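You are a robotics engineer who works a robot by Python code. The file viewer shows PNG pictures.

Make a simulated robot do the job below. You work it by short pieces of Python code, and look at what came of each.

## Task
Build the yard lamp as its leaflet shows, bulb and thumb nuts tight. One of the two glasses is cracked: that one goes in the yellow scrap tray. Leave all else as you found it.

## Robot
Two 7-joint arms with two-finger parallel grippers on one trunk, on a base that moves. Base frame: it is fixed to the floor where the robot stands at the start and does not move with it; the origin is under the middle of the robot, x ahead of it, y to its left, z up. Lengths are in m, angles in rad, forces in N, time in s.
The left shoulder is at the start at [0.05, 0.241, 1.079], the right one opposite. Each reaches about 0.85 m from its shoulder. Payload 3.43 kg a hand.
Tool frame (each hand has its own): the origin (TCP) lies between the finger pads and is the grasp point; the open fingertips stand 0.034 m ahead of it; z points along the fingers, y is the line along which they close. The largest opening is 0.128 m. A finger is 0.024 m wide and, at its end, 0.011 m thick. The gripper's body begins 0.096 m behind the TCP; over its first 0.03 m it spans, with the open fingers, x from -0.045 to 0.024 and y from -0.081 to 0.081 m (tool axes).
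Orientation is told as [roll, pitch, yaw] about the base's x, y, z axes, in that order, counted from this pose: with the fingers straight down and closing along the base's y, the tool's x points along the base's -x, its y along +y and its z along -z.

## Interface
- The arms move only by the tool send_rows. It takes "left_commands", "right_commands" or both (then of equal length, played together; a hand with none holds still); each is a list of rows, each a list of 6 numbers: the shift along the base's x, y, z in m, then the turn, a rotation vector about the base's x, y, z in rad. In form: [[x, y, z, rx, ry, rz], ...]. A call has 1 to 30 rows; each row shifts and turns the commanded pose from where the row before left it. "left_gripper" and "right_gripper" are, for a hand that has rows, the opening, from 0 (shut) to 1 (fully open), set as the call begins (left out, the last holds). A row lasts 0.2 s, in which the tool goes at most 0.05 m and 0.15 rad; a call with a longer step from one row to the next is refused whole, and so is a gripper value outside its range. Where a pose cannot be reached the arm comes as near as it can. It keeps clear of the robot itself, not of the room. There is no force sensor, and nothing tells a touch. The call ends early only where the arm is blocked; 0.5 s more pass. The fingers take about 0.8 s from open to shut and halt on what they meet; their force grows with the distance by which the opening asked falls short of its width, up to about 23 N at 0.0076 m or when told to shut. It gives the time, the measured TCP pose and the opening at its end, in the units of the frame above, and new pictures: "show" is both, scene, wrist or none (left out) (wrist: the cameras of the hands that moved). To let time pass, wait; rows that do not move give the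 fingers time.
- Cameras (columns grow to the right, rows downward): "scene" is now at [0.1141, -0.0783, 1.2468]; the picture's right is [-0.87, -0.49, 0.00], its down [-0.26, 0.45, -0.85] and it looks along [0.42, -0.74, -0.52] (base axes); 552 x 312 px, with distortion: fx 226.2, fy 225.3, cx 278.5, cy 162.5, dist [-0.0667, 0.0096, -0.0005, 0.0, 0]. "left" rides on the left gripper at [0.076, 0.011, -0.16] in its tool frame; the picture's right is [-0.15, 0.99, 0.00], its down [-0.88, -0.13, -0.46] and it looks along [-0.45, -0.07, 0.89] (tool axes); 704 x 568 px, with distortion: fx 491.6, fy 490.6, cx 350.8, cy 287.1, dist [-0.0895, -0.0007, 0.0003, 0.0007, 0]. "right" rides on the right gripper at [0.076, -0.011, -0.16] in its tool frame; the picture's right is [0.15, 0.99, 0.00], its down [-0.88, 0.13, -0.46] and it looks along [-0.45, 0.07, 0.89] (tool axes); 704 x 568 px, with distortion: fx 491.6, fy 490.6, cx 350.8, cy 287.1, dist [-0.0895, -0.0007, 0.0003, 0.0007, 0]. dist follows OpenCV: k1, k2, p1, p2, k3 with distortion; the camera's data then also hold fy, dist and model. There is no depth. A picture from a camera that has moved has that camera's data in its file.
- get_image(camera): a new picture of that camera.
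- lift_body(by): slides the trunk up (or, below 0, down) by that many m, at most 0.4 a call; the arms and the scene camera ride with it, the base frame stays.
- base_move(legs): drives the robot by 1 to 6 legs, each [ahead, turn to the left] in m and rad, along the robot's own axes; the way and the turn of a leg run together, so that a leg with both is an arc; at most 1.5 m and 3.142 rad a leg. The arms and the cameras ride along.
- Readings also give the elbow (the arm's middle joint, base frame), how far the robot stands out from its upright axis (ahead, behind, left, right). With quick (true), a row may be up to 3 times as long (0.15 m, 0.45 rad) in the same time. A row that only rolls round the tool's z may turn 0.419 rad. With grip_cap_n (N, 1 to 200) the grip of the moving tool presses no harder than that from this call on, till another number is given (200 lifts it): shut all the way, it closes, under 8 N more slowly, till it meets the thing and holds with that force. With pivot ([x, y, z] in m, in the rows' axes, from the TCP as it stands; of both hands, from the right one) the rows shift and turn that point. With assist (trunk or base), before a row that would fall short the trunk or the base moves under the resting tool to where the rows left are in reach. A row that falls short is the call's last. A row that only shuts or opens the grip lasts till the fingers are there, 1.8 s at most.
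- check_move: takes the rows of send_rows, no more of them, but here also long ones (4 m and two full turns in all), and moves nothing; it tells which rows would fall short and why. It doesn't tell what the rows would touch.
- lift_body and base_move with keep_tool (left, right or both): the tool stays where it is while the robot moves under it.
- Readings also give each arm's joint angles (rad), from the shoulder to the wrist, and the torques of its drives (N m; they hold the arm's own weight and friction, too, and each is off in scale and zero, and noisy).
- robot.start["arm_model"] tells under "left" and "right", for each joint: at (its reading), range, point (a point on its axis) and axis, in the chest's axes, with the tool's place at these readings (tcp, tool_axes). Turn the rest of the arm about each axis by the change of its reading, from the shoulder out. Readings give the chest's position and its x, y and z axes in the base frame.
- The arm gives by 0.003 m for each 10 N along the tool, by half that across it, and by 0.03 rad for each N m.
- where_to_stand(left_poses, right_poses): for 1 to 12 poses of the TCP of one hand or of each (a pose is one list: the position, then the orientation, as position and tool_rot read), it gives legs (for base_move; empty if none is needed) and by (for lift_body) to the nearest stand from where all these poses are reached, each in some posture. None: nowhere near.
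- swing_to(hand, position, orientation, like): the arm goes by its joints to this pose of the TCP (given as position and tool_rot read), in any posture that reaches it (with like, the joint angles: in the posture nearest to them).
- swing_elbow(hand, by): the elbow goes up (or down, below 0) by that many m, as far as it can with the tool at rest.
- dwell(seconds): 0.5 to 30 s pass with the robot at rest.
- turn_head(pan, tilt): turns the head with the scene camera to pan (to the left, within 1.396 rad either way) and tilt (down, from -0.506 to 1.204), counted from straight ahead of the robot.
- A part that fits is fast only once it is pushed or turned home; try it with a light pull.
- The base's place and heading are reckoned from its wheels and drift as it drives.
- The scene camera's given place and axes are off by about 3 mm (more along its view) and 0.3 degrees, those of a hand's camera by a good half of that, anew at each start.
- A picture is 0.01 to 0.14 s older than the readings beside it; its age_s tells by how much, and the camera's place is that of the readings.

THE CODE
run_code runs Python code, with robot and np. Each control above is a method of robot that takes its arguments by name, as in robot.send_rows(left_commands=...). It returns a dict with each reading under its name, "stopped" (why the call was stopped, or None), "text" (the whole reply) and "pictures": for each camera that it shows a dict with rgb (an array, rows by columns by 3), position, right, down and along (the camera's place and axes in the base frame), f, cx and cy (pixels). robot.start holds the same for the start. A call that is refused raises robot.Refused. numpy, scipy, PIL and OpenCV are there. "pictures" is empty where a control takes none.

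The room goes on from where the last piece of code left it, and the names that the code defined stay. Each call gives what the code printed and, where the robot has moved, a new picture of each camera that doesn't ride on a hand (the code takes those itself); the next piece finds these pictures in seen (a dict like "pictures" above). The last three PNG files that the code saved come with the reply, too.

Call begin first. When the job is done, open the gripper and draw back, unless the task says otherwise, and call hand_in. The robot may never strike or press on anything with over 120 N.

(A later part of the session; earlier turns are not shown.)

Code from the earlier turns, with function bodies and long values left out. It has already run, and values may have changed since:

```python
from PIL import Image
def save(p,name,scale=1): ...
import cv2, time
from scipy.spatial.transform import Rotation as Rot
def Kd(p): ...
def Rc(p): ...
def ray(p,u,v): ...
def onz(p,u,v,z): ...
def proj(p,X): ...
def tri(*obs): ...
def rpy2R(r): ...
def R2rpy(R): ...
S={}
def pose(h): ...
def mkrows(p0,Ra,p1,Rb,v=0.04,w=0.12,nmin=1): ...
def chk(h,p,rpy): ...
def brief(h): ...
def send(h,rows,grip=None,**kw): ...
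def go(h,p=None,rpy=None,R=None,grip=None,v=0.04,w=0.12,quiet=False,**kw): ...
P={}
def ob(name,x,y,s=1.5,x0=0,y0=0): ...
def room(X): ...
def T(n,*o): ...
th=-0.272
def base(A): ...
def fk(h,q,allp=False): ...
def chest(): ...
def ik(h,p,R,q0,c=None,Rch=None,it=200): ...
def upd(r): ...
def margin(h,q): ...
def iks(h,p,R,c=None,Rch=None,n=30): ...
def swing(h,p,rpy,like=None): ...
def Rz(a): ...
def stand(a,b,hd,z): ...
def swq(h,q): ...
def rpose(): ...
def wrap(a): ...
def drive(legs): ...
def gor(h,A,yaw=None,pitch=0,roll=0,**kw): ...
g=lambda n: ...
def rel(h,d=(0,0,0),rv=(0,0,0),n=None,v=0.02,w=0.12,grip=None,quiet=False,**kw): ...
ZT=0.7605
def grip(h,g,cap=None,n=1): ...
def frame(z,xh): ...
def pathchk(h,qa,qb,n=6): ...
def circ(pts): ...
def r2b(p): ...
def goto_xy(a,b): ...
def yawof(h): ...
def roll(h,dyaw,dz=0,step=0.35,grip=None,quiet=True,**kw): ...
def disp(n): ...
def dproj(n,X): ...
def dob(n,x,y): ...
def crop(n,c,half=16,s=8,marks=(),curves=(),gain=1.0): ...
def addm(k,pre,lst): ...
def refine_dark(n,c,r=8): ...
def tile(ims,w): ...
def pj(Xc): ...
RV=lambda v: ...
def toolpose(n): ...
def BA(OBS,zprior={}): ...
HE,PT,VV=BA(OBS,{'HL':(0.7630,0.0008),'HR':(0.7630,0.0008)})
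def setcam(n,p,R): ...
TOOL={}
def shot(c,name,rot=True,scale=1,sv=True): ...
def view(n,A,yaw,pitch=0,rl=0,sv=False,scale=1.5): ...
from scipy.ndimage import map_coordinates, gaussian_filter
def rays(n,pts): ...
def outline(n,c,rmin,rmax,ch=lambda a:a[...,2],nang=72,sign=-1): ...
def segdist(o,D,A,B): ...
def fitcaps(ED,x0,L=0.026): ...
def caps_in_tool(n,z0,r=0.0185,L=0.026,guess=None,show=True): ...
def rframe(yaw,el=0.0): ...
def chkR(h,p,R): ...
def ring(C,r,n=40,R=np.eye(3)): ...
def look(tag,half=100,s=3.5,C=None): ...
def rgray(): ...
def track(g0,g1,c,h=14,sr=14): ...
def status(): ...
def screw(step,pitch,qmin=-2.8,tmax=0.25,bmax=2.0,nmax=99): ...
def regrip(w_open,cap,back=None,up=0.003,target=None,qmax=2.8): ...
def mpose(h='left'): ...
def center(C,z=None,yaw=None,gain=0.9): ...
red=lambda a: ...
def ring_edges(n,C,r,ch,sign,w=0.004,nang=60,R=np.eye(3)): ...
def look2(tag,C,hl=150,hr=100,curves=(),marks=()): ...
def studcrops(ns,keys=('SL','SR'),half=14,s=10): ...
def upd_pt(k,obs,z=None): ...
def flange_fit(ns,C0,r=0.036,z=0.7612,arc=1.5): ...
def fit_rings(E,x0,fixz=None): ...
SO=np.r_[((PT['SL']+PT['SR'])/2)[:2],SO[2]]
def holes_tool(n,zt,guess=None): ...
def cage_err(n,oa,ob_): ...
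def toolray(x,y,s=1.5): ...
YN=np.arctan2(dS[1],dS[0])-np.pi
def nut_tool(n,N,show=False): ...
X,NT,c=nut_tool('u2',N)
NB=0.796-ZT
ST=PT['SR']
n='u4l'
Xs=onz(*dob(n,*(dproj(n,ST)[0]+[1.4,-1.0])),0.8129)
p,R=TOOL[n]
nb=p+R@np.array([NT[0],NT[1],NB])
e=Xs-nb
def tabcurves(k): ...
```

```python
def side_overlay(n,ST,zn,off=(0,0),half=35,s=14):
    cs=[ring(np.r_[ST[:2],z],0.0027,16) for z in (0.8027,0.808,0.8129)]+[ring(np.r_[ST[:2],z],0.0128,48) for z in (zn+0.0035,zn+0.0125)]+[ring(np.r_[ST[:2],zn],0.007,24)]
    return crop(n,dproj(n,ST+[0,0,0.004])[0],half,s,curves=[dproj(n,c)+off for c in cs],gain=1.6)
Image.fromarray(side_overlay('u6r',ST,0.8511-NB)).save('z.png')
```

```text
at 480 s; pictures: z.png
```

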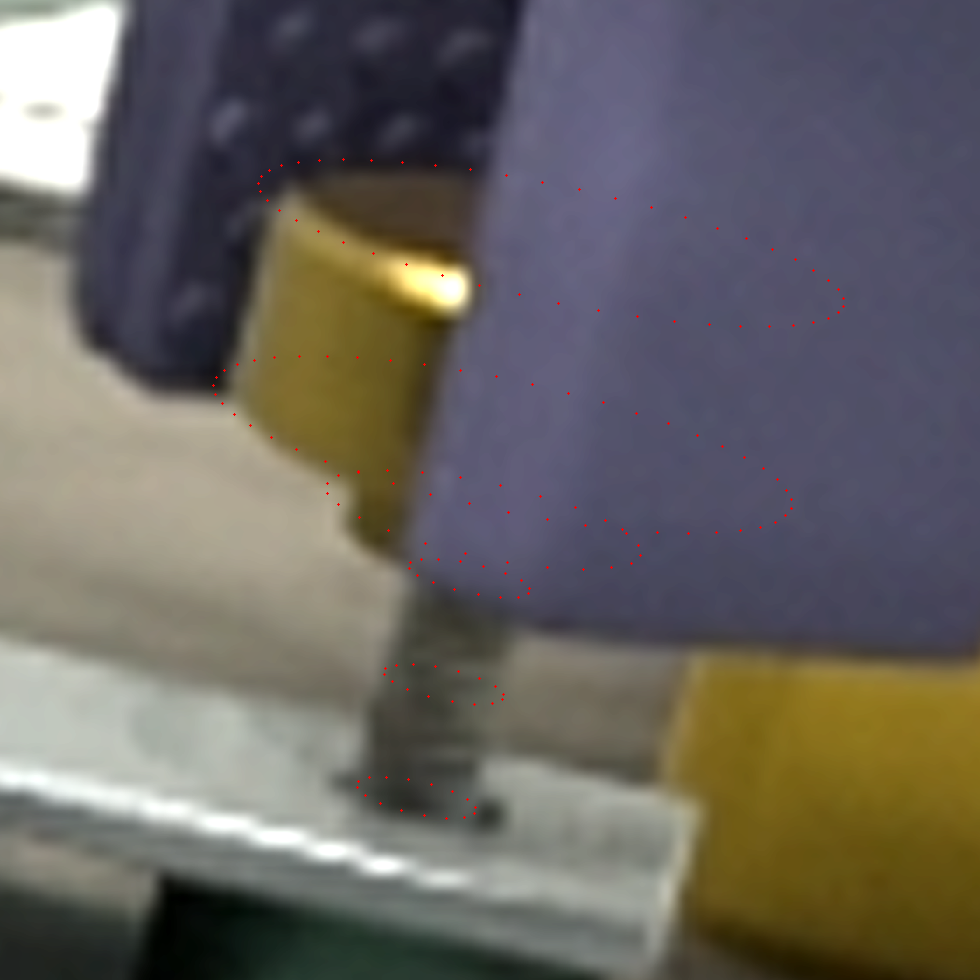

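```python
rel('left',[0.0006,0.0007,0])
zc=0.8511
for i in range(12):
    rel('left',[0,0,-0.001]); zc-=0.001
    if S['left_joint torques'][0]<11.9 and S['left_position'][2]-zc>0.0012: print('resist',zc); break
upd(robot.dwell(seconds=0.5))
look2('u7',ST,hl=110,hr=45)
```

```text
left [0.4609, -0.8728, 0.8512] [-0.001, -0.004, -1.25] w 0.0247 tq [12.75, 0.96, 5.66, 2.25, -0.04, 0.07, 0.03] 
left [0.4609, -0.8728, 0.8511] [-0.001, -0.003, -1.25] w 0.0247 tq [13.09, 0.19, 5.52, 1.75, 0.01, 0.02, 0.1] 
left [0.461, -0.8719, 0.8495] [-0.001, -0.003, -1.25] w 0.0247 tq [12.86, 0.84, 5.57, 2.41, -0.11, 0.16, 0.06] 
left [0.462, -0.8722, 0.8483] [-0.001, -0.003, -1.25] w 0.0247 tq [13.31, 0.46, 5.53, 1.83, -0.07, 0.13, 0.02] 
left [0.4609, -0.8722, 0.8487] [-0.001, -0.003, -1.25] w 0.0247 tq [13.51, -0.15, 5.29, 1.48, -0.15, -0.02, 0.06] 
left [0.4612, -0.8717, 0.8486] [-0.002, -0.003, -1.25] w 0.0247 tq [13.19, 1.48, 6.22, 1.82, -0.18, -0.17, 0.02] 
left [0.4606, -0.873, 0.8462] [-0.001, -0.003, -1.25] w 0.0247 tq [13.14, 0.8, 5.74, 1.47, -0.09, -0.1, 0.07] 
left [0.4596, -0.8721, 0.8446] [-0.002, -0.003, -1.25] w 0.0247 tq [13.99, 0.99, 5.25, 1.4, -0.14, -0.3, 0.09] 
left [0.4596, -0.8721, 0.8446] [-0.002, -0.004, -1.25] w 0.0247 tq [11.85, 1.08, 4.41, 0.75, -0.28, -0.45, 0.04] 
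resist 0.8431
tool [ 0.4599 -0.8725  0.8455] [-0.0015 -0.0034 -1.2499] rel [-0.0004 -0.      0.0326]
at 484 s; pictures: scene, u7.png
```

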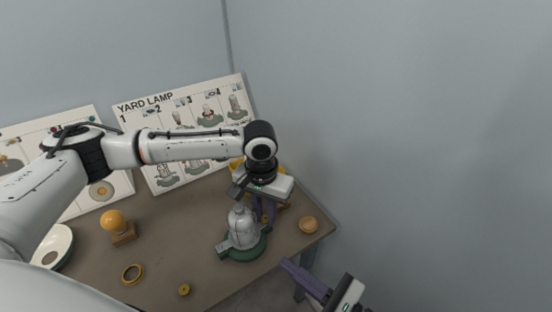

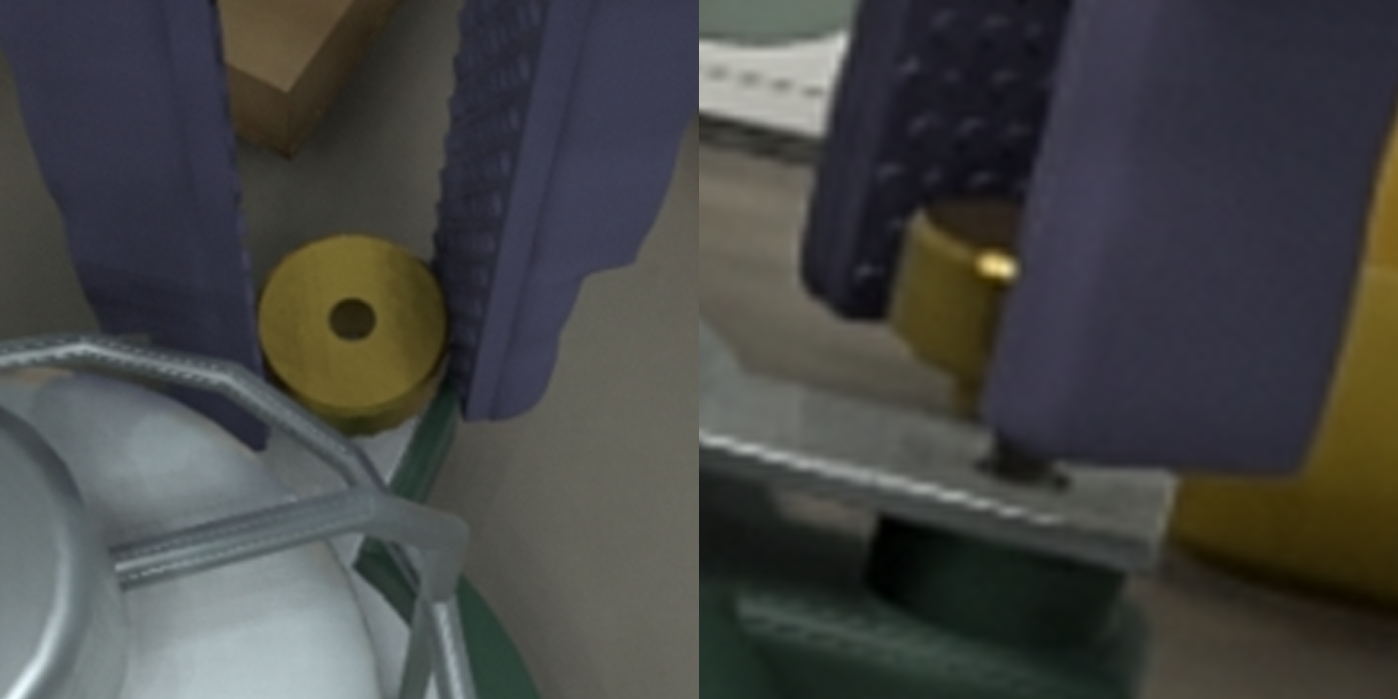

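```python
G0=rgray()
TR=[(240,195),(85,188),(300,190)]
rel('left',[0,0,-0.001])
for i in range(4):
    roll('left',-0.29,dz=-0.0001,step=0.1); status()
look2('u8',ST,hl=110,hr=45)
```

```text
left [0.4596, -0.8721, 0.8446] [-0.002, -0.004, -1.25] w 0.0247 tq [11.21, 1.34, 3.4, 0.98, -0.29, -0.48, 0.03] 
z [0.4597, -0.8722, 0.8446] rot [-0.001, 0.0, -1.538] q7 0.73 w 0.0247 tq [12.2, 0.53, 3.92, 1.2, -0.16, -0.3, 0.01] | base [(0.3, 0.4), (0.3, 0.3), (0.1, 0.3)]
z [0.4599, -0.8722, 0.8445] rot [-0.001, -0.001, -1.826] q7 0.443 w 0.0247 tq [11.99, 1.43, 3.75, 1.4, 0.01, -0.16, -0.03] | base [(0.0, 0.3), (0.1, 0.2), (-0.0, 0.2)]
z [0.46, -0.8722, 0.8445] rot [-0.003, 0.002, -2.117] q7 0.157 w 0.0247 tq [12.04, 1.16, 3.84, 0.98, -0.14, -0.05, 0.02] | base [(0.1, 0.3), (0.1, 0.2), (0.0, 0.2)]
z [0.4601, -0.8722, 0.8444] rot [-0.001, -0.004, -2.406] q7 -0.133 w 0.0247 tq [11.64, 1.54, 3.41, 1.25, -0.14, -0.57, -0.01] | base [(-0.1, 0.3), (-0.1, 0.2), (-0.2, 0.2)]
tool [ 0.4604 -0.8717  0.8441] [-0.0006 -0.0029 -2.407 ] rel [0.0001 0.0008 0.0312]
at 488 s; pictures: scene, u8.png
```

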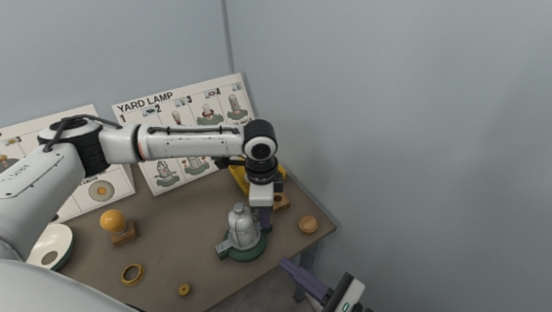

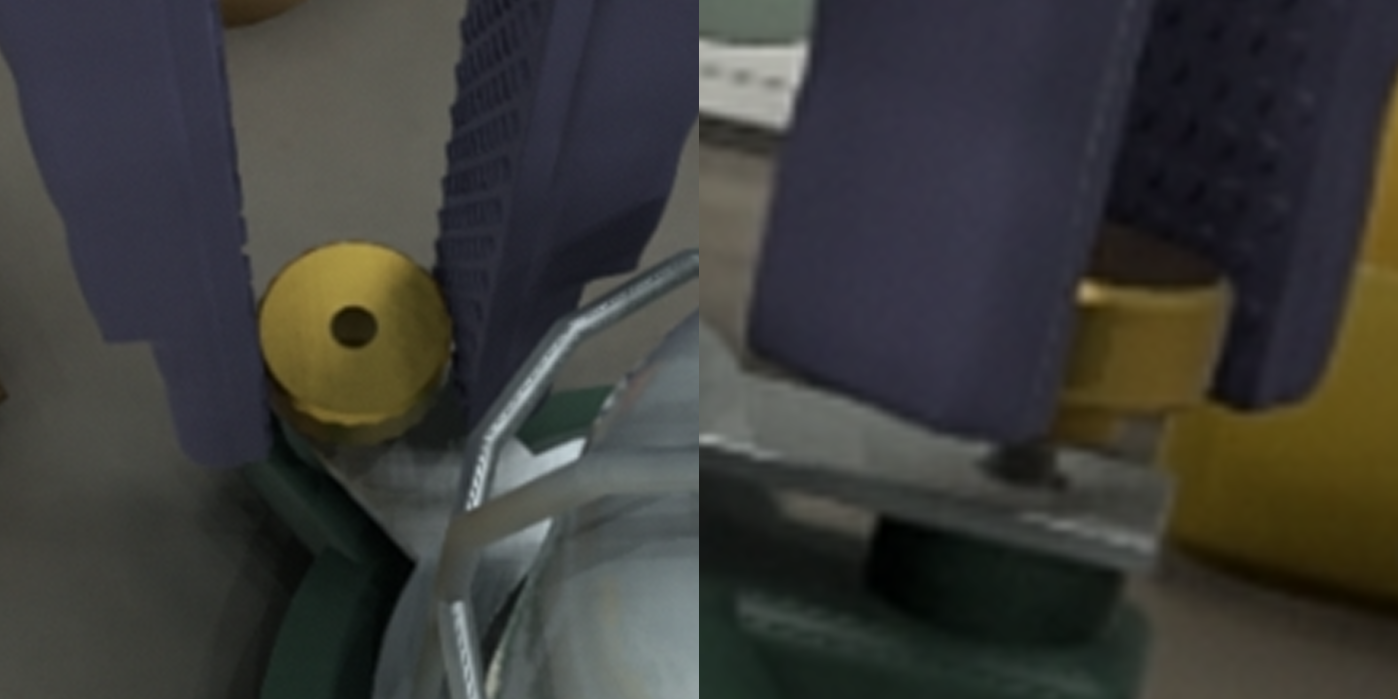

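```python
DEL=0.58
def nut_now(ST,zn):
    shot('left','tmp',sv=False); p,R=TOOL['tmp']
    c=refine_dark('tmp',np.array([356.9,310.1]),12); c=refine_dark('tmp',c,11)
    return p,R,c
def stroke(ST,ztcp,press=0.0015,nsub=3,tmax=0.15,verbose=True):
    # open, wind back, centre, grip, turn
    send('left',[[0,0,stroke.pressed,0,0,0]],None); stroke.pressed=0
    send('left',[[0.]*6]*2,0.0325/0.128,grip_cap_n=200)
    dy=wrap(YN+DEL-S['left_tool_rot'][2]); roll('left',dy,step=0.3)
    upd(robot.dwell(seconds=0.5))
    p,R=mpose(); d=np.r_[(ST-p)[:2]*0.6,(ztcp-p[2])*0.7]
    rv=Rot.from_matrix(rpy2R([0,0,YN+DEL])@R.T).as_rotvec()*0.5
    assert np.abs(d).max()<0.004
    rel('left',d,rv,quiet=True)
    upd(robot.dwell(seconds=0.5))
    stroke.k+=1; shot('right',f'w{stroke.k}',sv=False); p,R,c=nut_now(ST,0)
    send('left',[[0.]*6],0.0)
    w=S['left_width']
    if press: rel('left',[0,0,-press],quiet=True); stroke.pressed=press
    tq=[]
    for i in range(nsub):
        roll('left',-2*DEL/nsub,dz=-0.00025/nsub,step=0.14); tq.append(S['left_joint torques'][6])
        if tq[-1]<-tmax or S['stopped']: break
    g=rgray(); tr=[tuple(map(float,track(G0,g,c_)[0])) for c_ in TR]
    print(stroke.k,'start',(p-ST).round(4),'hole px',c.round(1),'w',w,'zend',S['left_position'][2],'tq7',tq,'tq1',S['left_joint torques'][0],'base',tr)
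    return tq
stroke.pressed=0.0025; stroke.k=0
zt=0.8442
for i in range(3):
    tq=stroke(ST,zt); zt-=0.00025
Image.fromarray(np.hstack([crop(f'w{k}',dproj(f'w{k}',ST)[0],35,6.5,gain=1.5) for k in (1,2,3)])).save('z.png')
```

```text
1 start [-0.0001  0.0006  0.0324] hole px [358.4 308.8] w 0.0248 zend 0.8448 tq7 [0.03, 0.03, -0.01] tq1 12.87 base [(0.3, 0.5), (0.3, 0.3), (0.9, 0.8)]
2 start [-0.     -0.0003  0.0315] hole px [355.5 310.9] w 0.0246 zend 0.8445 tq7 [-0.02, 0.01, 0.0] tq1 11.85 base [(0.2, 0.2), (0.1, 0.1), (0.2, 0.0)]
3 start [-0.0001 -0.0004  0.0319] hole px [356.8 310.3] w 0.0249 zend 0.8448 tq7 [0.03, -0.05, -0.03] tq1 12.43 base [(0.4, 0.6), (0.4, 0.4), (0.8, 0.8)]
at 513 s; pictures: scene, z.png
```

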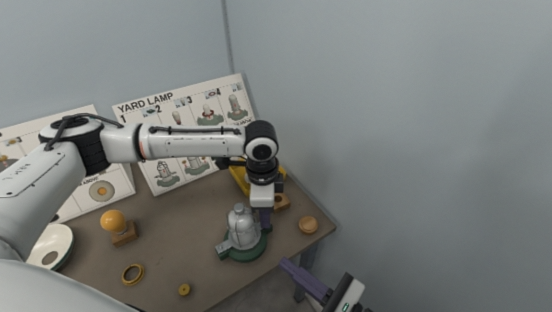

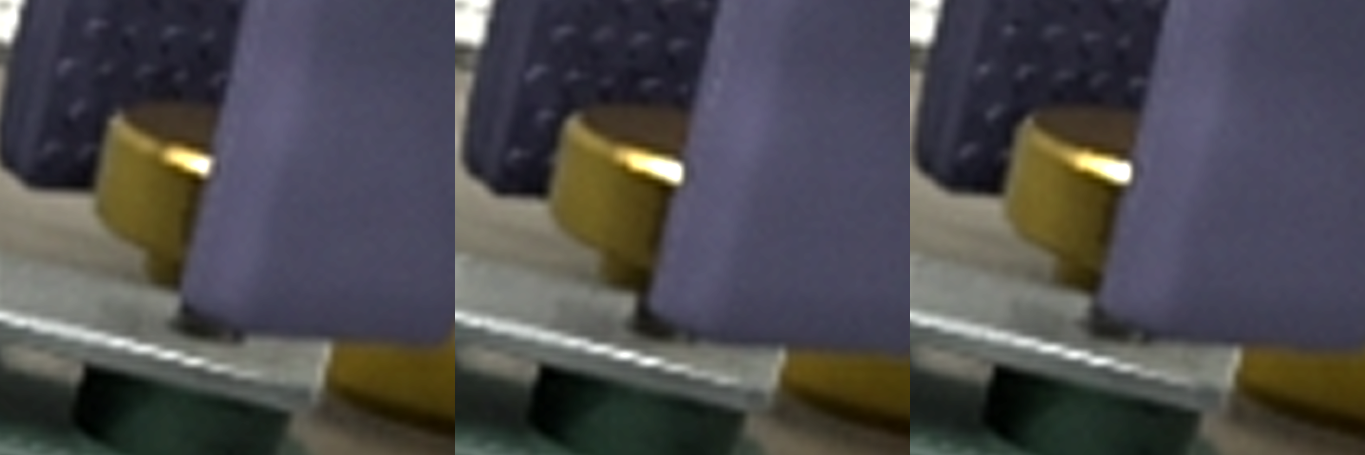

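```python
ks=[]
for i in range(9):
    tq=stroke(ST,max(zt,0.8400)); zt-=0.00027; ks.append(stroke.k)
    if min(tq)<-0.15: print('torque'); break
Image.fromarray(tile([crop(f'w{k}',dproj(f'w{k}',ST)[0],35,6.5,gain=1.5) for k in (ks[0],ks[len(ks)//2],ks[-1])],3)).save('z.png')
```

```text
4 start [ 0.0004 -0.0006  0.0326] hole px [357.2 311.3] w 0.0246 zend 0.8459 tq7 [0.07, -0.01, 0.04] tq1 12.15 base [(-0.0, 0.1), (-0.3, 0.1), (-0.0, 0.1)]
5 start [-0.0007 -0.0006  0.031 ] hole px [356.6 311.4] w 0.0247 zend 0.8435 tq7 [-0.01, 0.01, -0.08] tq1 11.95 base [(-0.1, 0.2), (-0.2, 0.2), (-0.1, 0.2)]
6 start [0.0004 0.0008 0.032 ] hole px [357.1 308.7] w 0.0246 zend 0.8442 tq7 [-0.04, -0.03, 0.04] tq1 11.56 base [(0.1, 0.3), (0.0, 0.2), (0.1, 0.2)]
7 start [-0.0005 -0.0009  0.0293] hole px [354.2 308.4] w 0.0246 zend 0.8421 tq7 [-0.06, 0.0, -0.06] tq1 12.72 base [(0.0, 0.4), (-0.2, 0.3), (-0.1, 0.4)]
8 start [-0.001  -0.0004  0.0297] hole px [353.5 310.2] w 0.0244 zend 0.8426 tq7 [-0.04, 0.03, 0.08] tq1 12.48 base [(0.5, 0.4), (0.2, 0.2), (1.1, 0.6)]
9 start [-0.001  -0.0015  0.0286] hole px [355.2 310.7] w 0.0245 zend 0.8413 tq7 [-0.02, 0.0, -0.04] tq1 12.31 base [(0.2, 0.2), (-0.2, 0.2), (0.1, 0.2)]
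10 start [-0.0004  0.0002  0.0288] hole px [356.3 308.2] w 0.0249 zend 0.8412 tq7 [-0.02, 0.01, 0.02] tq1 11.91 base [(0.4, 0.2), (0.1, 0.1), (0.3, 0.1)]
11 start [0.0011 0.0004 0.0282] hole px [359.2 308.2] w 0.0246 zend 0.8409 tq7 [-0.04, -0.07, -0.01] tq1 12.54 base [(0.2, -0.0), (-0.3, -0.1), (0.1, -0.1)]
12 start [0.0002 0.0008 0.0283] hole px [357.6 307. ] w 0.025 zend 0.8403 tq7 [0.06, 0.02, 0.07] tq1 13.04 base [(0.3, 0.2), (0.0, 0.2), (0.2, 0.1)]
at 585 s; pictures: scene, z.png
```

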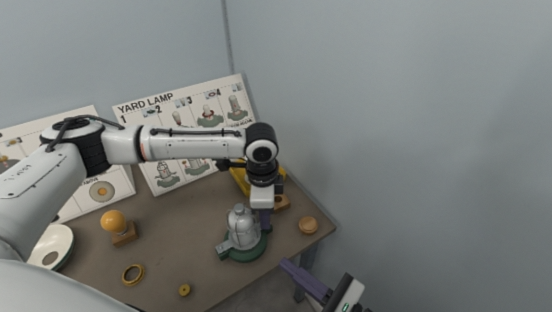

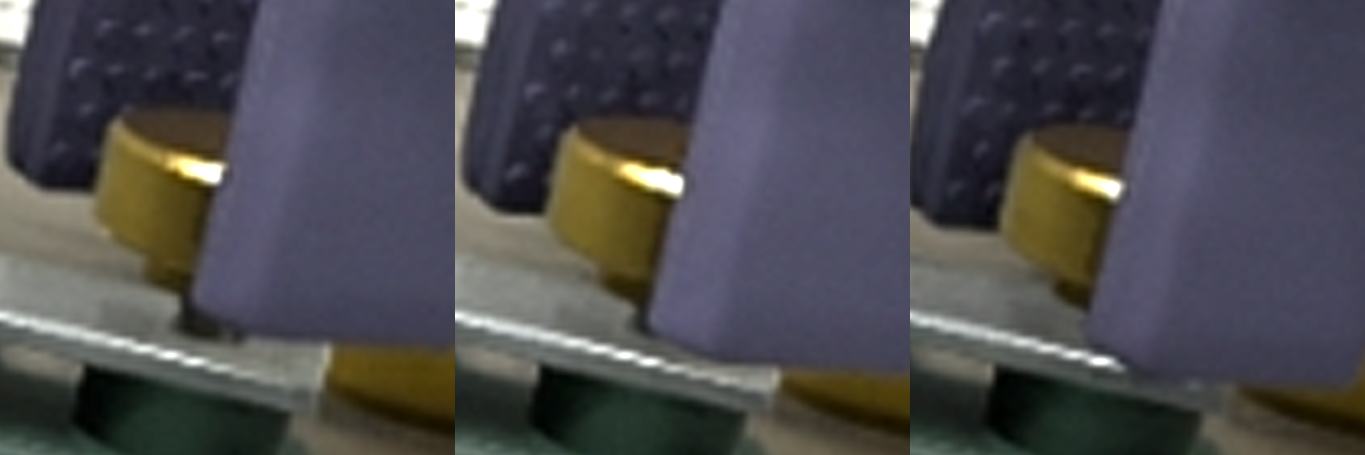

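```python
ks=[]
for i in range(12):
    tq=stroke(ST,0.8408,press=0.001); ks.append(stroke.k)
    if min(tq)<-0.15: print('torque'); break
Image.fromarray(tile([crop(f'w{k}',dproj(f'w{k}',ST)[0],35,6.5,gain=1.5) for k in (ks[0],ks[len(ks)//2],ks[-1])],3)).save('z.png')
```

```text
13 start [0.0005 0.0007 0.0286] hole px [357.4 306.8] w 0.0243 zend 0.8419 tq7 [-0.01, 0.01, -0.01] tq1 12.63 base [(0.4, 0.3), (-0.1, 0.1), (0.3, 0.1)]
14 start [-0.0005  0.0005  0.0289] hole px [357.3 307.8] w 0.0252 zend 0.8421 tq7 [-0.06, 0.0, 0.01] tq1 11.04 base [(0.2, 0.1), (-0.4, 0.0), (0.1, -0.0)]
15 start [-0.0003  0.0008  0.0274] hole px [358.2 305.8] w 0.0246 zend 0.8408 tq7 [0.03, -0.02, -0.03] tq1 13.03 base [(0.1, 0.3), (-0.4, 0.2), (0.1, 0.2)]
16 start [-0.0002  0.0002  0.0267] hole px [356.5 306.6] w 0.0251 zend 0.8401 tq7 [0.0, -0.03, 0.02] tq1 12.32 base [(0.3, 0.2), (-0.1, 0.1), (0.3, 0.0)]
17 start [-0.0003  0.0002  0.026 ] hole px [357.7 306.8] w 0.0246 zend 0.8402 tq7 [-0.04, -0.05, -0.01] tq1 13.5 base [(0.1, -0.1), (-0.7, -0.1), (0.2, -0.2)]
18 start [0.0003 0.     0.028 ] hole px [357.5 307.8] w 0.0249 zend 0.84 tq7 [-0.02, 0.01, 0.01] tq1 11.88 base [(0.1, 0.1), (-0.5, 0.0), (0.1, 0.1)]
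19 start [0.0004 0.0001 0.0285] hole px [358.2 308.5] w 0.0244 zend 0.8399 tq7 [-0.04, 0.03, -0.03] tq1 12.36 base [(0.2, 0.0), (-0.4, -0.0), (0.3, -0.1)]
20 start [0.0001 0.0003 0.0281] hole px [356.1 308.5] w 0.0251 zend 0.8399 tq7 [0.03, -0.01, -0.04] tq1 12.63 base [(0.4, 0.2), (-0.0, 0.2), (0.4, 0.1)]
21 start [-0.0012  0.0001  0.0283] hole px [354.8 307.6] w 0.0247 zend 0.8399 tq7 [0.0, -0.01, -0.05] tq1 13.34 base [(0.3, 0.1), (-0.3, 0.0), (0.4, -0.1)]
22 start [-0.0009 -0.0009  0.0269] hole px [355.8 307.9] w 0.0248 zend 0.8405 tq7 [-0.03, -0.02, -0.01] tq1 12.09 base [(0.4, 0.2), (-0.2, 0.1), (0.3, 0.0)]
23 start [ 0.0003 -0.0002  0.0279] hole px [357.5 309.3] w 0.0247 zend 0.8401 tq7 [-0.08, -0.06, 0.02] tq1 12.92 base [(0.2, -0.1), (-0.6, -0.1), (0.3, -0.2)]
24 start [ 0.0004 -0.0002  0.0287] hole px [358.1 309.7] w 0.0245 zend 0.8412 tq7 [0.01, 0.02, -0.07] tq1 11.89 base [(0.3, 0.0), (-0.3, -0.1), (0.3, -0.1)]
at 682 s; pictures: scene, z.png
```

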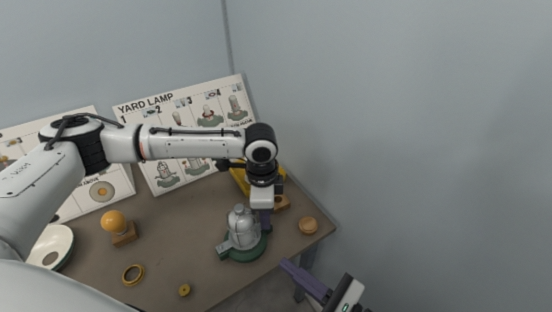

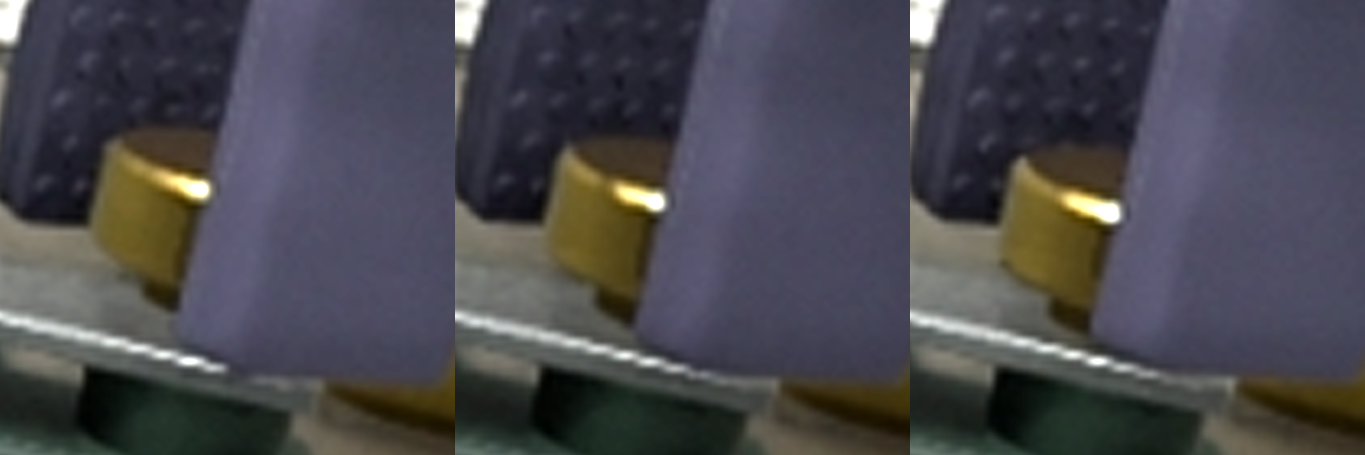

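```python
ks=[]
for i in range(12):
    tq=stroke(ST,0.8398,press=0.0007,nsub=4); ks.append(stroke.k)
    if min(tq)<-0.15: print('torque'); break
Image.fromarray(tile([crop(f'w{k}',dproj(f'w{k}',ST)[0],35,6.5,gain=1.5) for k in (ks[0],ks[len(ks)//2],ks[-1])],3)).save('z.png')
```

```text
25 start [-0.0002 -0.0002  0.0265] hole px [356.5 309.1] w 0.0246 zend 0.8407 tq7 [-0.08, -0.03, -0.02, -0.05] tq1 13.28 base [(0.2, 0.0), (-0.4, -0.0), (0.3, -0.1)]
26 start [0.0005 0.0003 0.0272] hole px [358.9 307.9] w 0.0246 zend 0.8408 tq7 [-0.06, 0.07, -0.03, -0.05] tq1 12.84 base [(0.3, 0.2), (-0.3, 0.1), (0.3, 0.0)]
27 start [-0.0002  0.      0.0266] hole px [358.7 305.8] w 0.0245 zend 0.84 tq7 [-0.13, -0.12, -0.11, -0.16] tq1 12.65 base [(0.4, 0.3), (-0.1, 0.2), (0.4, 0.0)]
torque
at 709 s; pictures: scene, z.png
```

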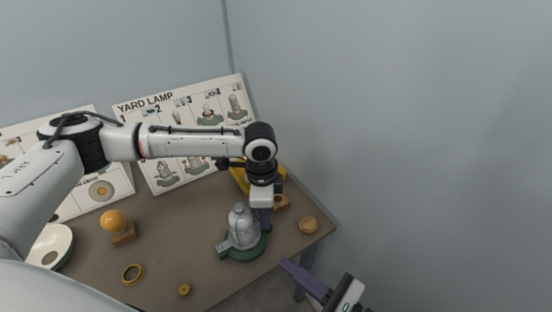

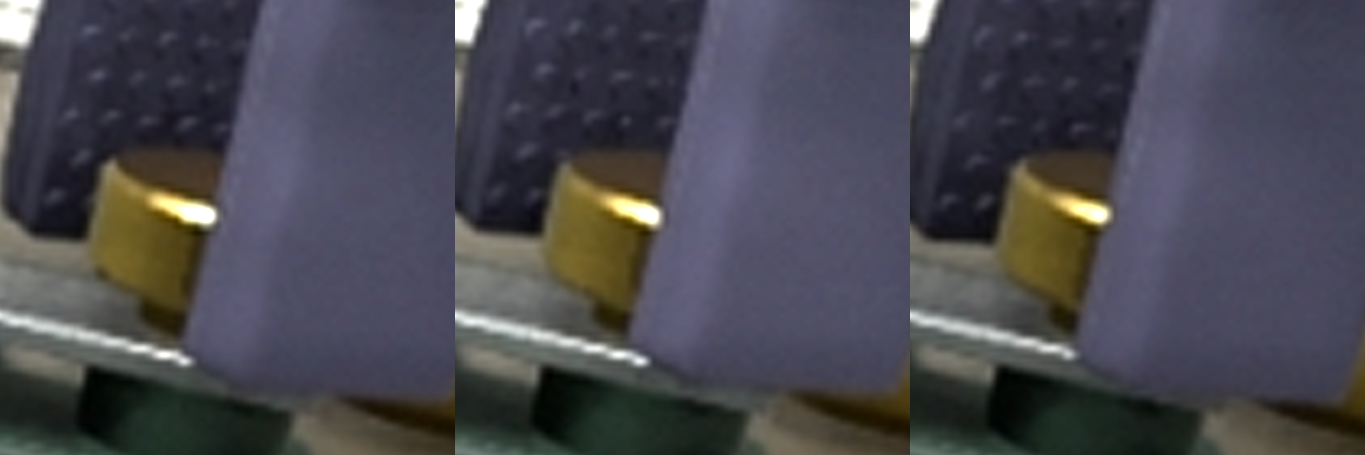

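```python
ks=[]
for i in range(2):
    tq=stroke(ST,0.8398,press=0.0007,nsub=8,tmax=0.45); ks.append(stroke.k)
    if min(tq)<-0.45: print('torque'); break
look2('u9',ST,hl=110,hr=45)
```

```text
28 start [ 0.0012 -0.0002  0.0264] hole px [358.9 307.2] w 0.0244 zend 0.8388 tq7 [-0.13, -0.14, -0.21, -0.13, -0.29, -0.16, -0.18, -0.03] tq1 13.14 base [(0.4, 0.1), (-0.3, 0.1), (0.6, 0.2)]
29 start [-0.0003 -0.      0.027 ] hole px [358.  306.6] w 0.0247 zend 0.8389 tq7 [-0.18, 0.0, -0.08, -0.14, -0.12, -0.13, -0.22, -0.12] tq1 13.5 base [(0.4, 0.0), (-0.1, -0.0), (0.8, 0.1)]
tool [ 0.4612 -0.8725  0.839 ] [-0.0012 -0.002  -2.4047] rel [ 0.0009 -0.0001  0.0261]
at 731 s; pictures: scene, u9.png
```

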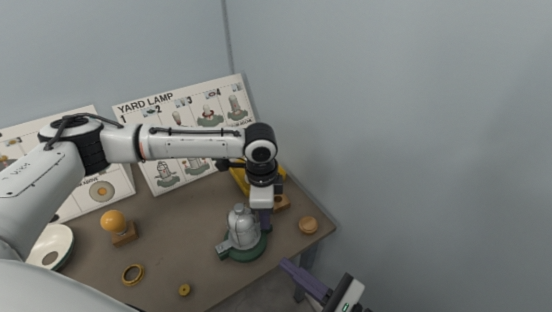

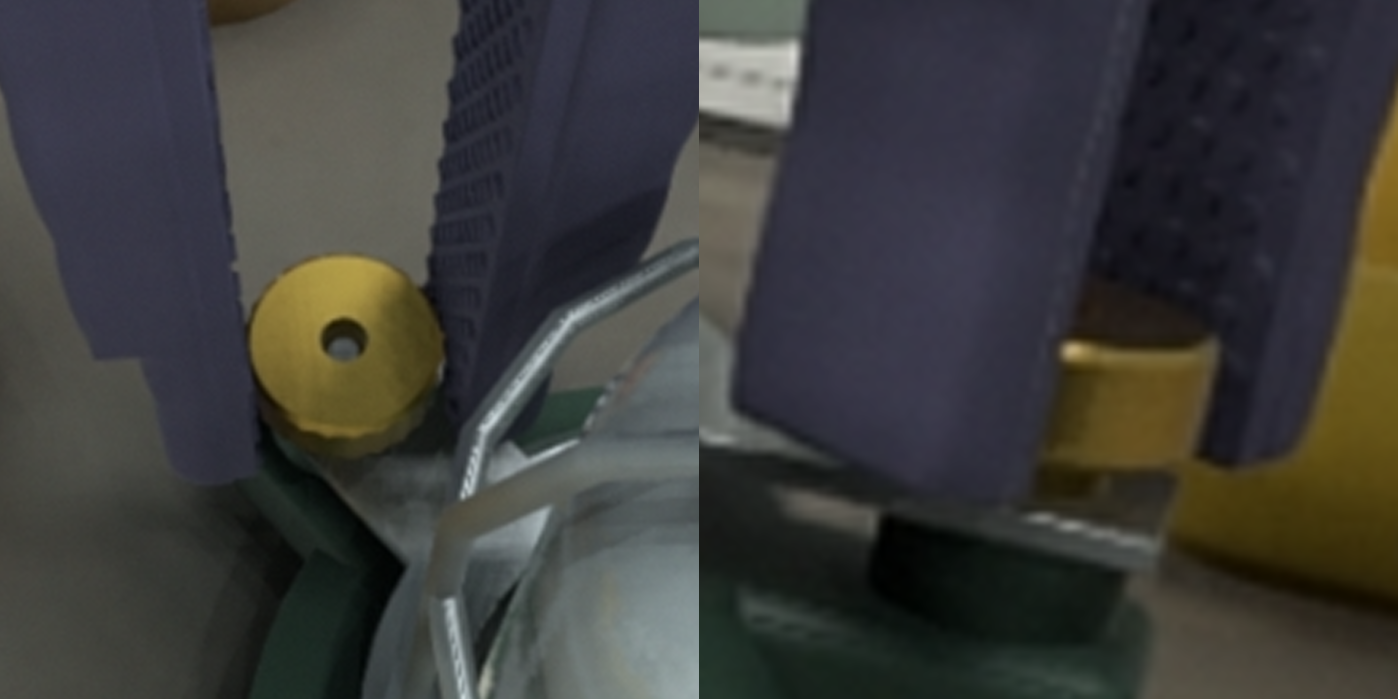

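```python
def rewind(ST,ztcp,w=0.0325):
    send('left',[[0,0,stroke.pressed,0,0,0]],None); stroke.pressed=0
    send('left',[[0.]*6]*2,w/0.128,grip_cap_n=200)
    roll('left',wrap(YN+DEL-S['left_tool_rot'][2]),step=0.3)
    for it in range(2):
        upd(robot.dwell(seconds=0.5))
        p,R=mpose(); d=np.r_[(ST-p)[:2]*0.6,(ztcp-p[2])*0.7]
        assert np.abs(d).max()<0.004
        rel('left',d,Rot.from_matrix(rpy2R([0,0,YN+DEL])@R.T).as_rotvec()*0.5,quiet=True)
    upd(robot.dwell(seconds=0.5))
rewind(ST,0.8395)
shot('left','x_before',sv=False)
send('left',[[0.]*6],0.0)
xs=[]
for i in range(10):
    shot('left',f'x{i}',sv=False); xs.append(f'x{i}'); print(i,S['left_tool_rot'][2],S['left_width'],S['left_joint torques'][6])
    if i<9: roll('left',-0.08)
Image.fromarray(tile([crop(n,np.array([357.,314.]),40,4,gain=1.5) for n in xs],5)).save('z.png')
```

```text
0 -1.245 0.0248 0.01
1 -1.317 0.0249 -0.19
2 -1.397 0.0248 -0.17
3 -1.48 0.0249 -0.17
4 -1.564 0.025 -0.14
5 -1.642 0.0249 -0.09
6 -1.724 0.0248 -0.1
7 -1.801 0.0246 -0.19
8 -1.881 0.0245 -0.16
9 -1.958 0.0246 -0.2
at 741 s; pictures: scene, z.png
```

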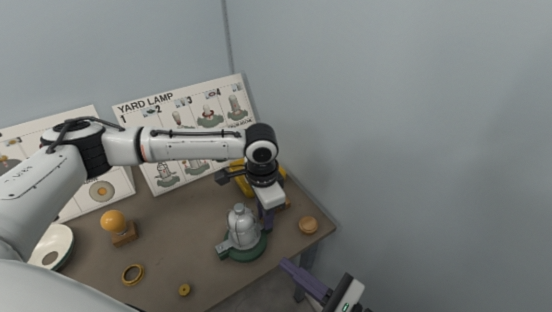

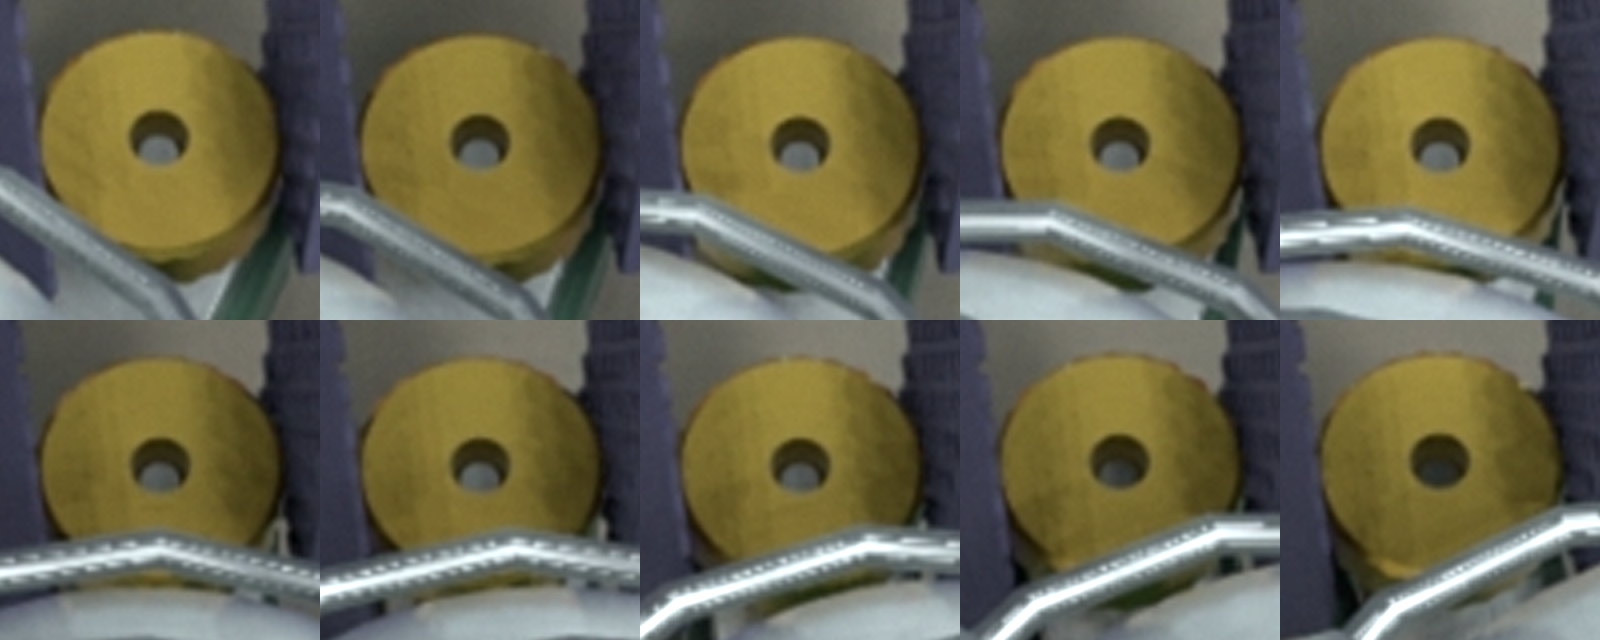

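```python
def topface(n,z=0.8162,c0=(357.,309.),N=121,rad=0.0112):
    c=refine_dark(n,np.array(c0),11); X=onz(*dob(n,*c),z)
    g=np.linspace(-rad,rad,N); xx,yy=np.meshgrid(g,-g)
    uv=dproj(n,np.c_[X[0]+xx.ravel(),X[1]+yy.ravel(),np.full(N*N,z)])
    a=disp(n).astype(float); I=map_coordinates(a[...,0]+a[...,1],[uv[:,1],uv[:,0]],order=3).reshape(N,N)
    B=map_coordinates(a[...,2]/(a[...,0]+1),[uv[:,1],uv[:,0]],order=1).reshape(N,N)
    r=np.hypot(xx,yy); m=((r>0.0045)&(r<rad-0.0003)&(gaussian_filter((B>0.6)*1.,3)<0.02)).astype(float)
    f=lambda s:gaussian_filter(np.log(I+1)*m,s)/(gaussian_filter(m,s)+1e-6)
    return (f(1.2)-f(5))*m,m
def relrot(a,b):
    (A,ma),(B,mb)=a,b; best=[]
    for ang in np.arange(-90,91,1.5):
        Mx=cv2.getRotationMatrix2D((60,60),ang,1); Ar=cv2.warpAffine(A,Mx,(121,121)); mr=cv2.warpAffine(ma,Mx,(121,121))*mb
        best.append(((Ar*B*mr).sum()/np.sqrt((Ar*Ar*mr).sum()*(B*B*mr).sum()),ang))
    best.sort(reverse=True); return round(best[0][0],2),best[0][1]
TF=[topface(n) for n in xs]
print([relrot(TF[0],t) for t in TF[1:]])
Image.fromarray(tile([cv2.cvtColor(cv2.resize(np.clip(128+t[0]*3000,0,255).astype(np.uint8),(300,300)),cv2.COLOR_GRAY2RGB) for t in TF],5)).save('z.png')
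```

```text
[(np.float64(0.81), np.float64(-3.0)), (np.float64(0.73), np.float64(-7.5)), (np.float64(0.69), np.float64(-12.0)), (np.float64(0.67), np.float64(-16.5)), (np.float64(0.66), np.float64(-21.0)), (np.float64(0.64), np.float64(-25.5)), (np.float64(0.6), np.float64(-30.0)), (np.float64(0.53), np.float64(-34.5)), (np.float64(0.52), np.float64(-39.0))]
at 741 s; pictures: z.png
```

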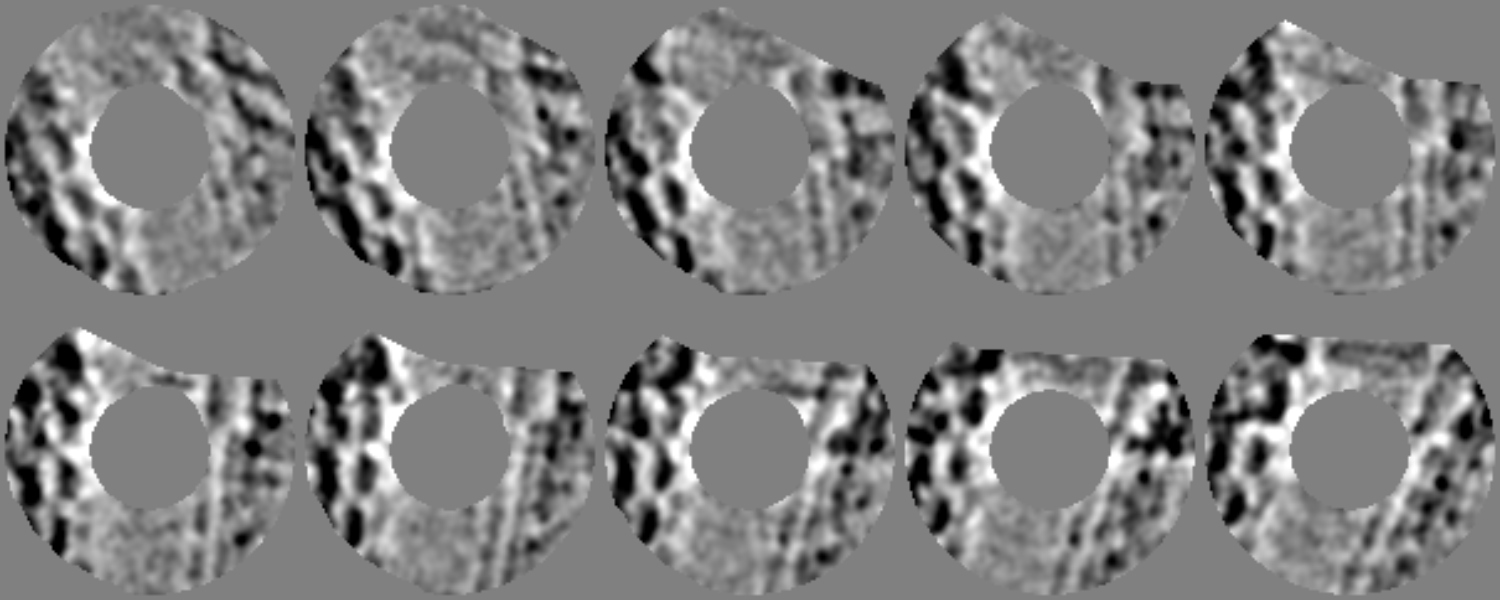

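```python
def openshot(n,ST,z=0.842):
    send('left',[[0,0,stroke.pressed,0,0,0]],None); stroke.pressed=0
    send('left',[[0.]*6]*2,0.0325/0.128)
    roll('left',wrap(YN-S['left_tool_rot'][2]),step=0.3)
    send('left',[[0.]*6]*4,0.11/0.128)
    upd(robot.dwell(seconds=0.5))
    acc=[]
    shot('left',n,sv=False)
    for i in range(6): acc.append(robot.get_image(camera='left')['pictures']['left']['rgb'].astype(float))
    P[n]['rgb']=np.mean(acc,0).round().astype(np.uint8); print('std between frames',np.std(acc,0).mean())
    shot('right',n+'r',sv=False)
    send('left',[[0.]*6]*4,0.0325/0.128)
openshot('y0',ST)
tq=stroke(ST,0.8395,press=0,nsub=4,tmax=0.6)
openshot('y1',ST)
a,b=topface('y0'),topface('y1'); print(relrot(a,b))
Image.fromarray(np.vstack([np.hstack([crop(n,np.array([357.,314.]),40,6,gain=1.3) for n in('y0','y1')]),np.hstack([cv2.cvtColor(cv2.resize(np.clip(128+t[0]*5000,0,255).astype(np.uint8),(480,480)),cv2.COLOR_GRAY2RGB) for t in(a,b)])])).save('z.png')
gr=lambda n: cv2.cvtColor(P[n]['rgb'],cv2.COLOR_RGB2GRAY).astype(np.float32)
c=dproj('w26',ST)[0]; cn=c+[-15,-3]; cb=c+[-10,24]
print([(k,float((track(gr('w26'),gr(f'w{k}'),cn,5,10)[0]-track(gr('w26'),gr(f'w{k}'),cb,6,4)[0])[1].round(1))) for k in range(18,stroke.k+1)])
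```

```text
std between frames 4.070148006345991
30 start [0.0002 0.0002 0.0261] hole px [357.2 306. ] w 0.0245 zend 0.8381 tq7 [-0.13, -0.08, 0.03, -0.15] tq1 13.13 base [(0.4, -0.0), (-0.4, -0.0), (0.6, 0.1)]
std between frames 4.425164676755867
(np.float64(0.27), np.float64(-10.5))
[(18, -2.3), (19, -2.1), (20, -1.6), (21, -1.7), (22, -1.1), (23, -1.9), (24, -0.7), (25, -0.3), (26, -0.0), (27, 1.1), (28, 1.3), (29, 1.1), (30, 1.2)]
at 761 s; pictures: scene, z.png
```

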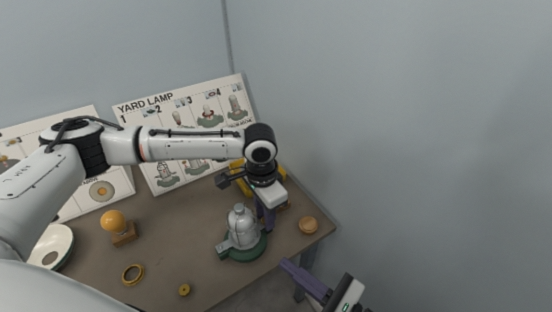

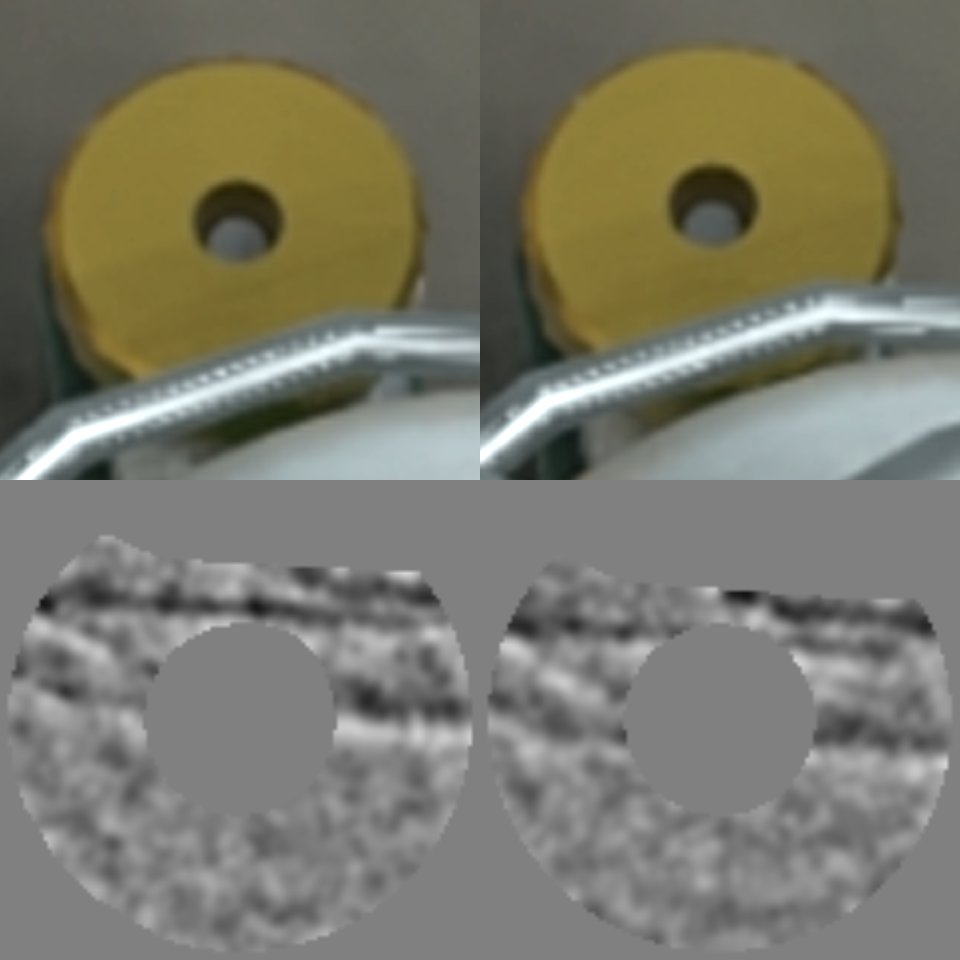

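```python
def rim(n,z=0.8150):
    c=refine_dark(n,np.array([357.,308.]),11); X=onz(*dob(n,*c),0.8162)
    a=np.linspace(0,2*np.pi,720,endpoint=False); rr=np.linspace(0.0105,0.0145,40)
    pts=np.array([[X[0]+r*np.cos(t),X[1]+r*np.sin(t),z] for r in rr for t in a]); uv=dproj(n,pts)
    im=disp(n).astype(float); return np.stack([map_coordinates(im[...,k],[uv[:,1],uv[:,0]],order=3).reshape(40,720) for k in range(3)],-1).clip(0,255).astype(np.uint8)
def partial(ST,z,ang):
    rewind(ST,z); send('left',[[0.]*6],0.0); tq=[]
    for i in range(3): roll('left',-ang/3); tq.append(S['left_joint torques'][6])
    print(tq)
partial(ST,0.8395,0.62)
openshot('y2',ST)
Image.fromarray(cv2.resize(np.clip(np.vstack([rim(n) for n in('y0','y1','y2')])*1.4,0,255).astype(np.uint8),(1440,480),interpolation=cv2.INTER_CUBIC)).save('z.png')
Image.fromarray(np.hstack([crop(n+'r',dproj(n+'r',ST)[0],30,8,gain=1.3) for n in('y0','y1','y2')])).save('z2.png')
```

```text
[-0.18, -0.09, -0.15]
std between frames 2.2526077515110527
at 774 s; pictures: scene, z.png, z2.png
```

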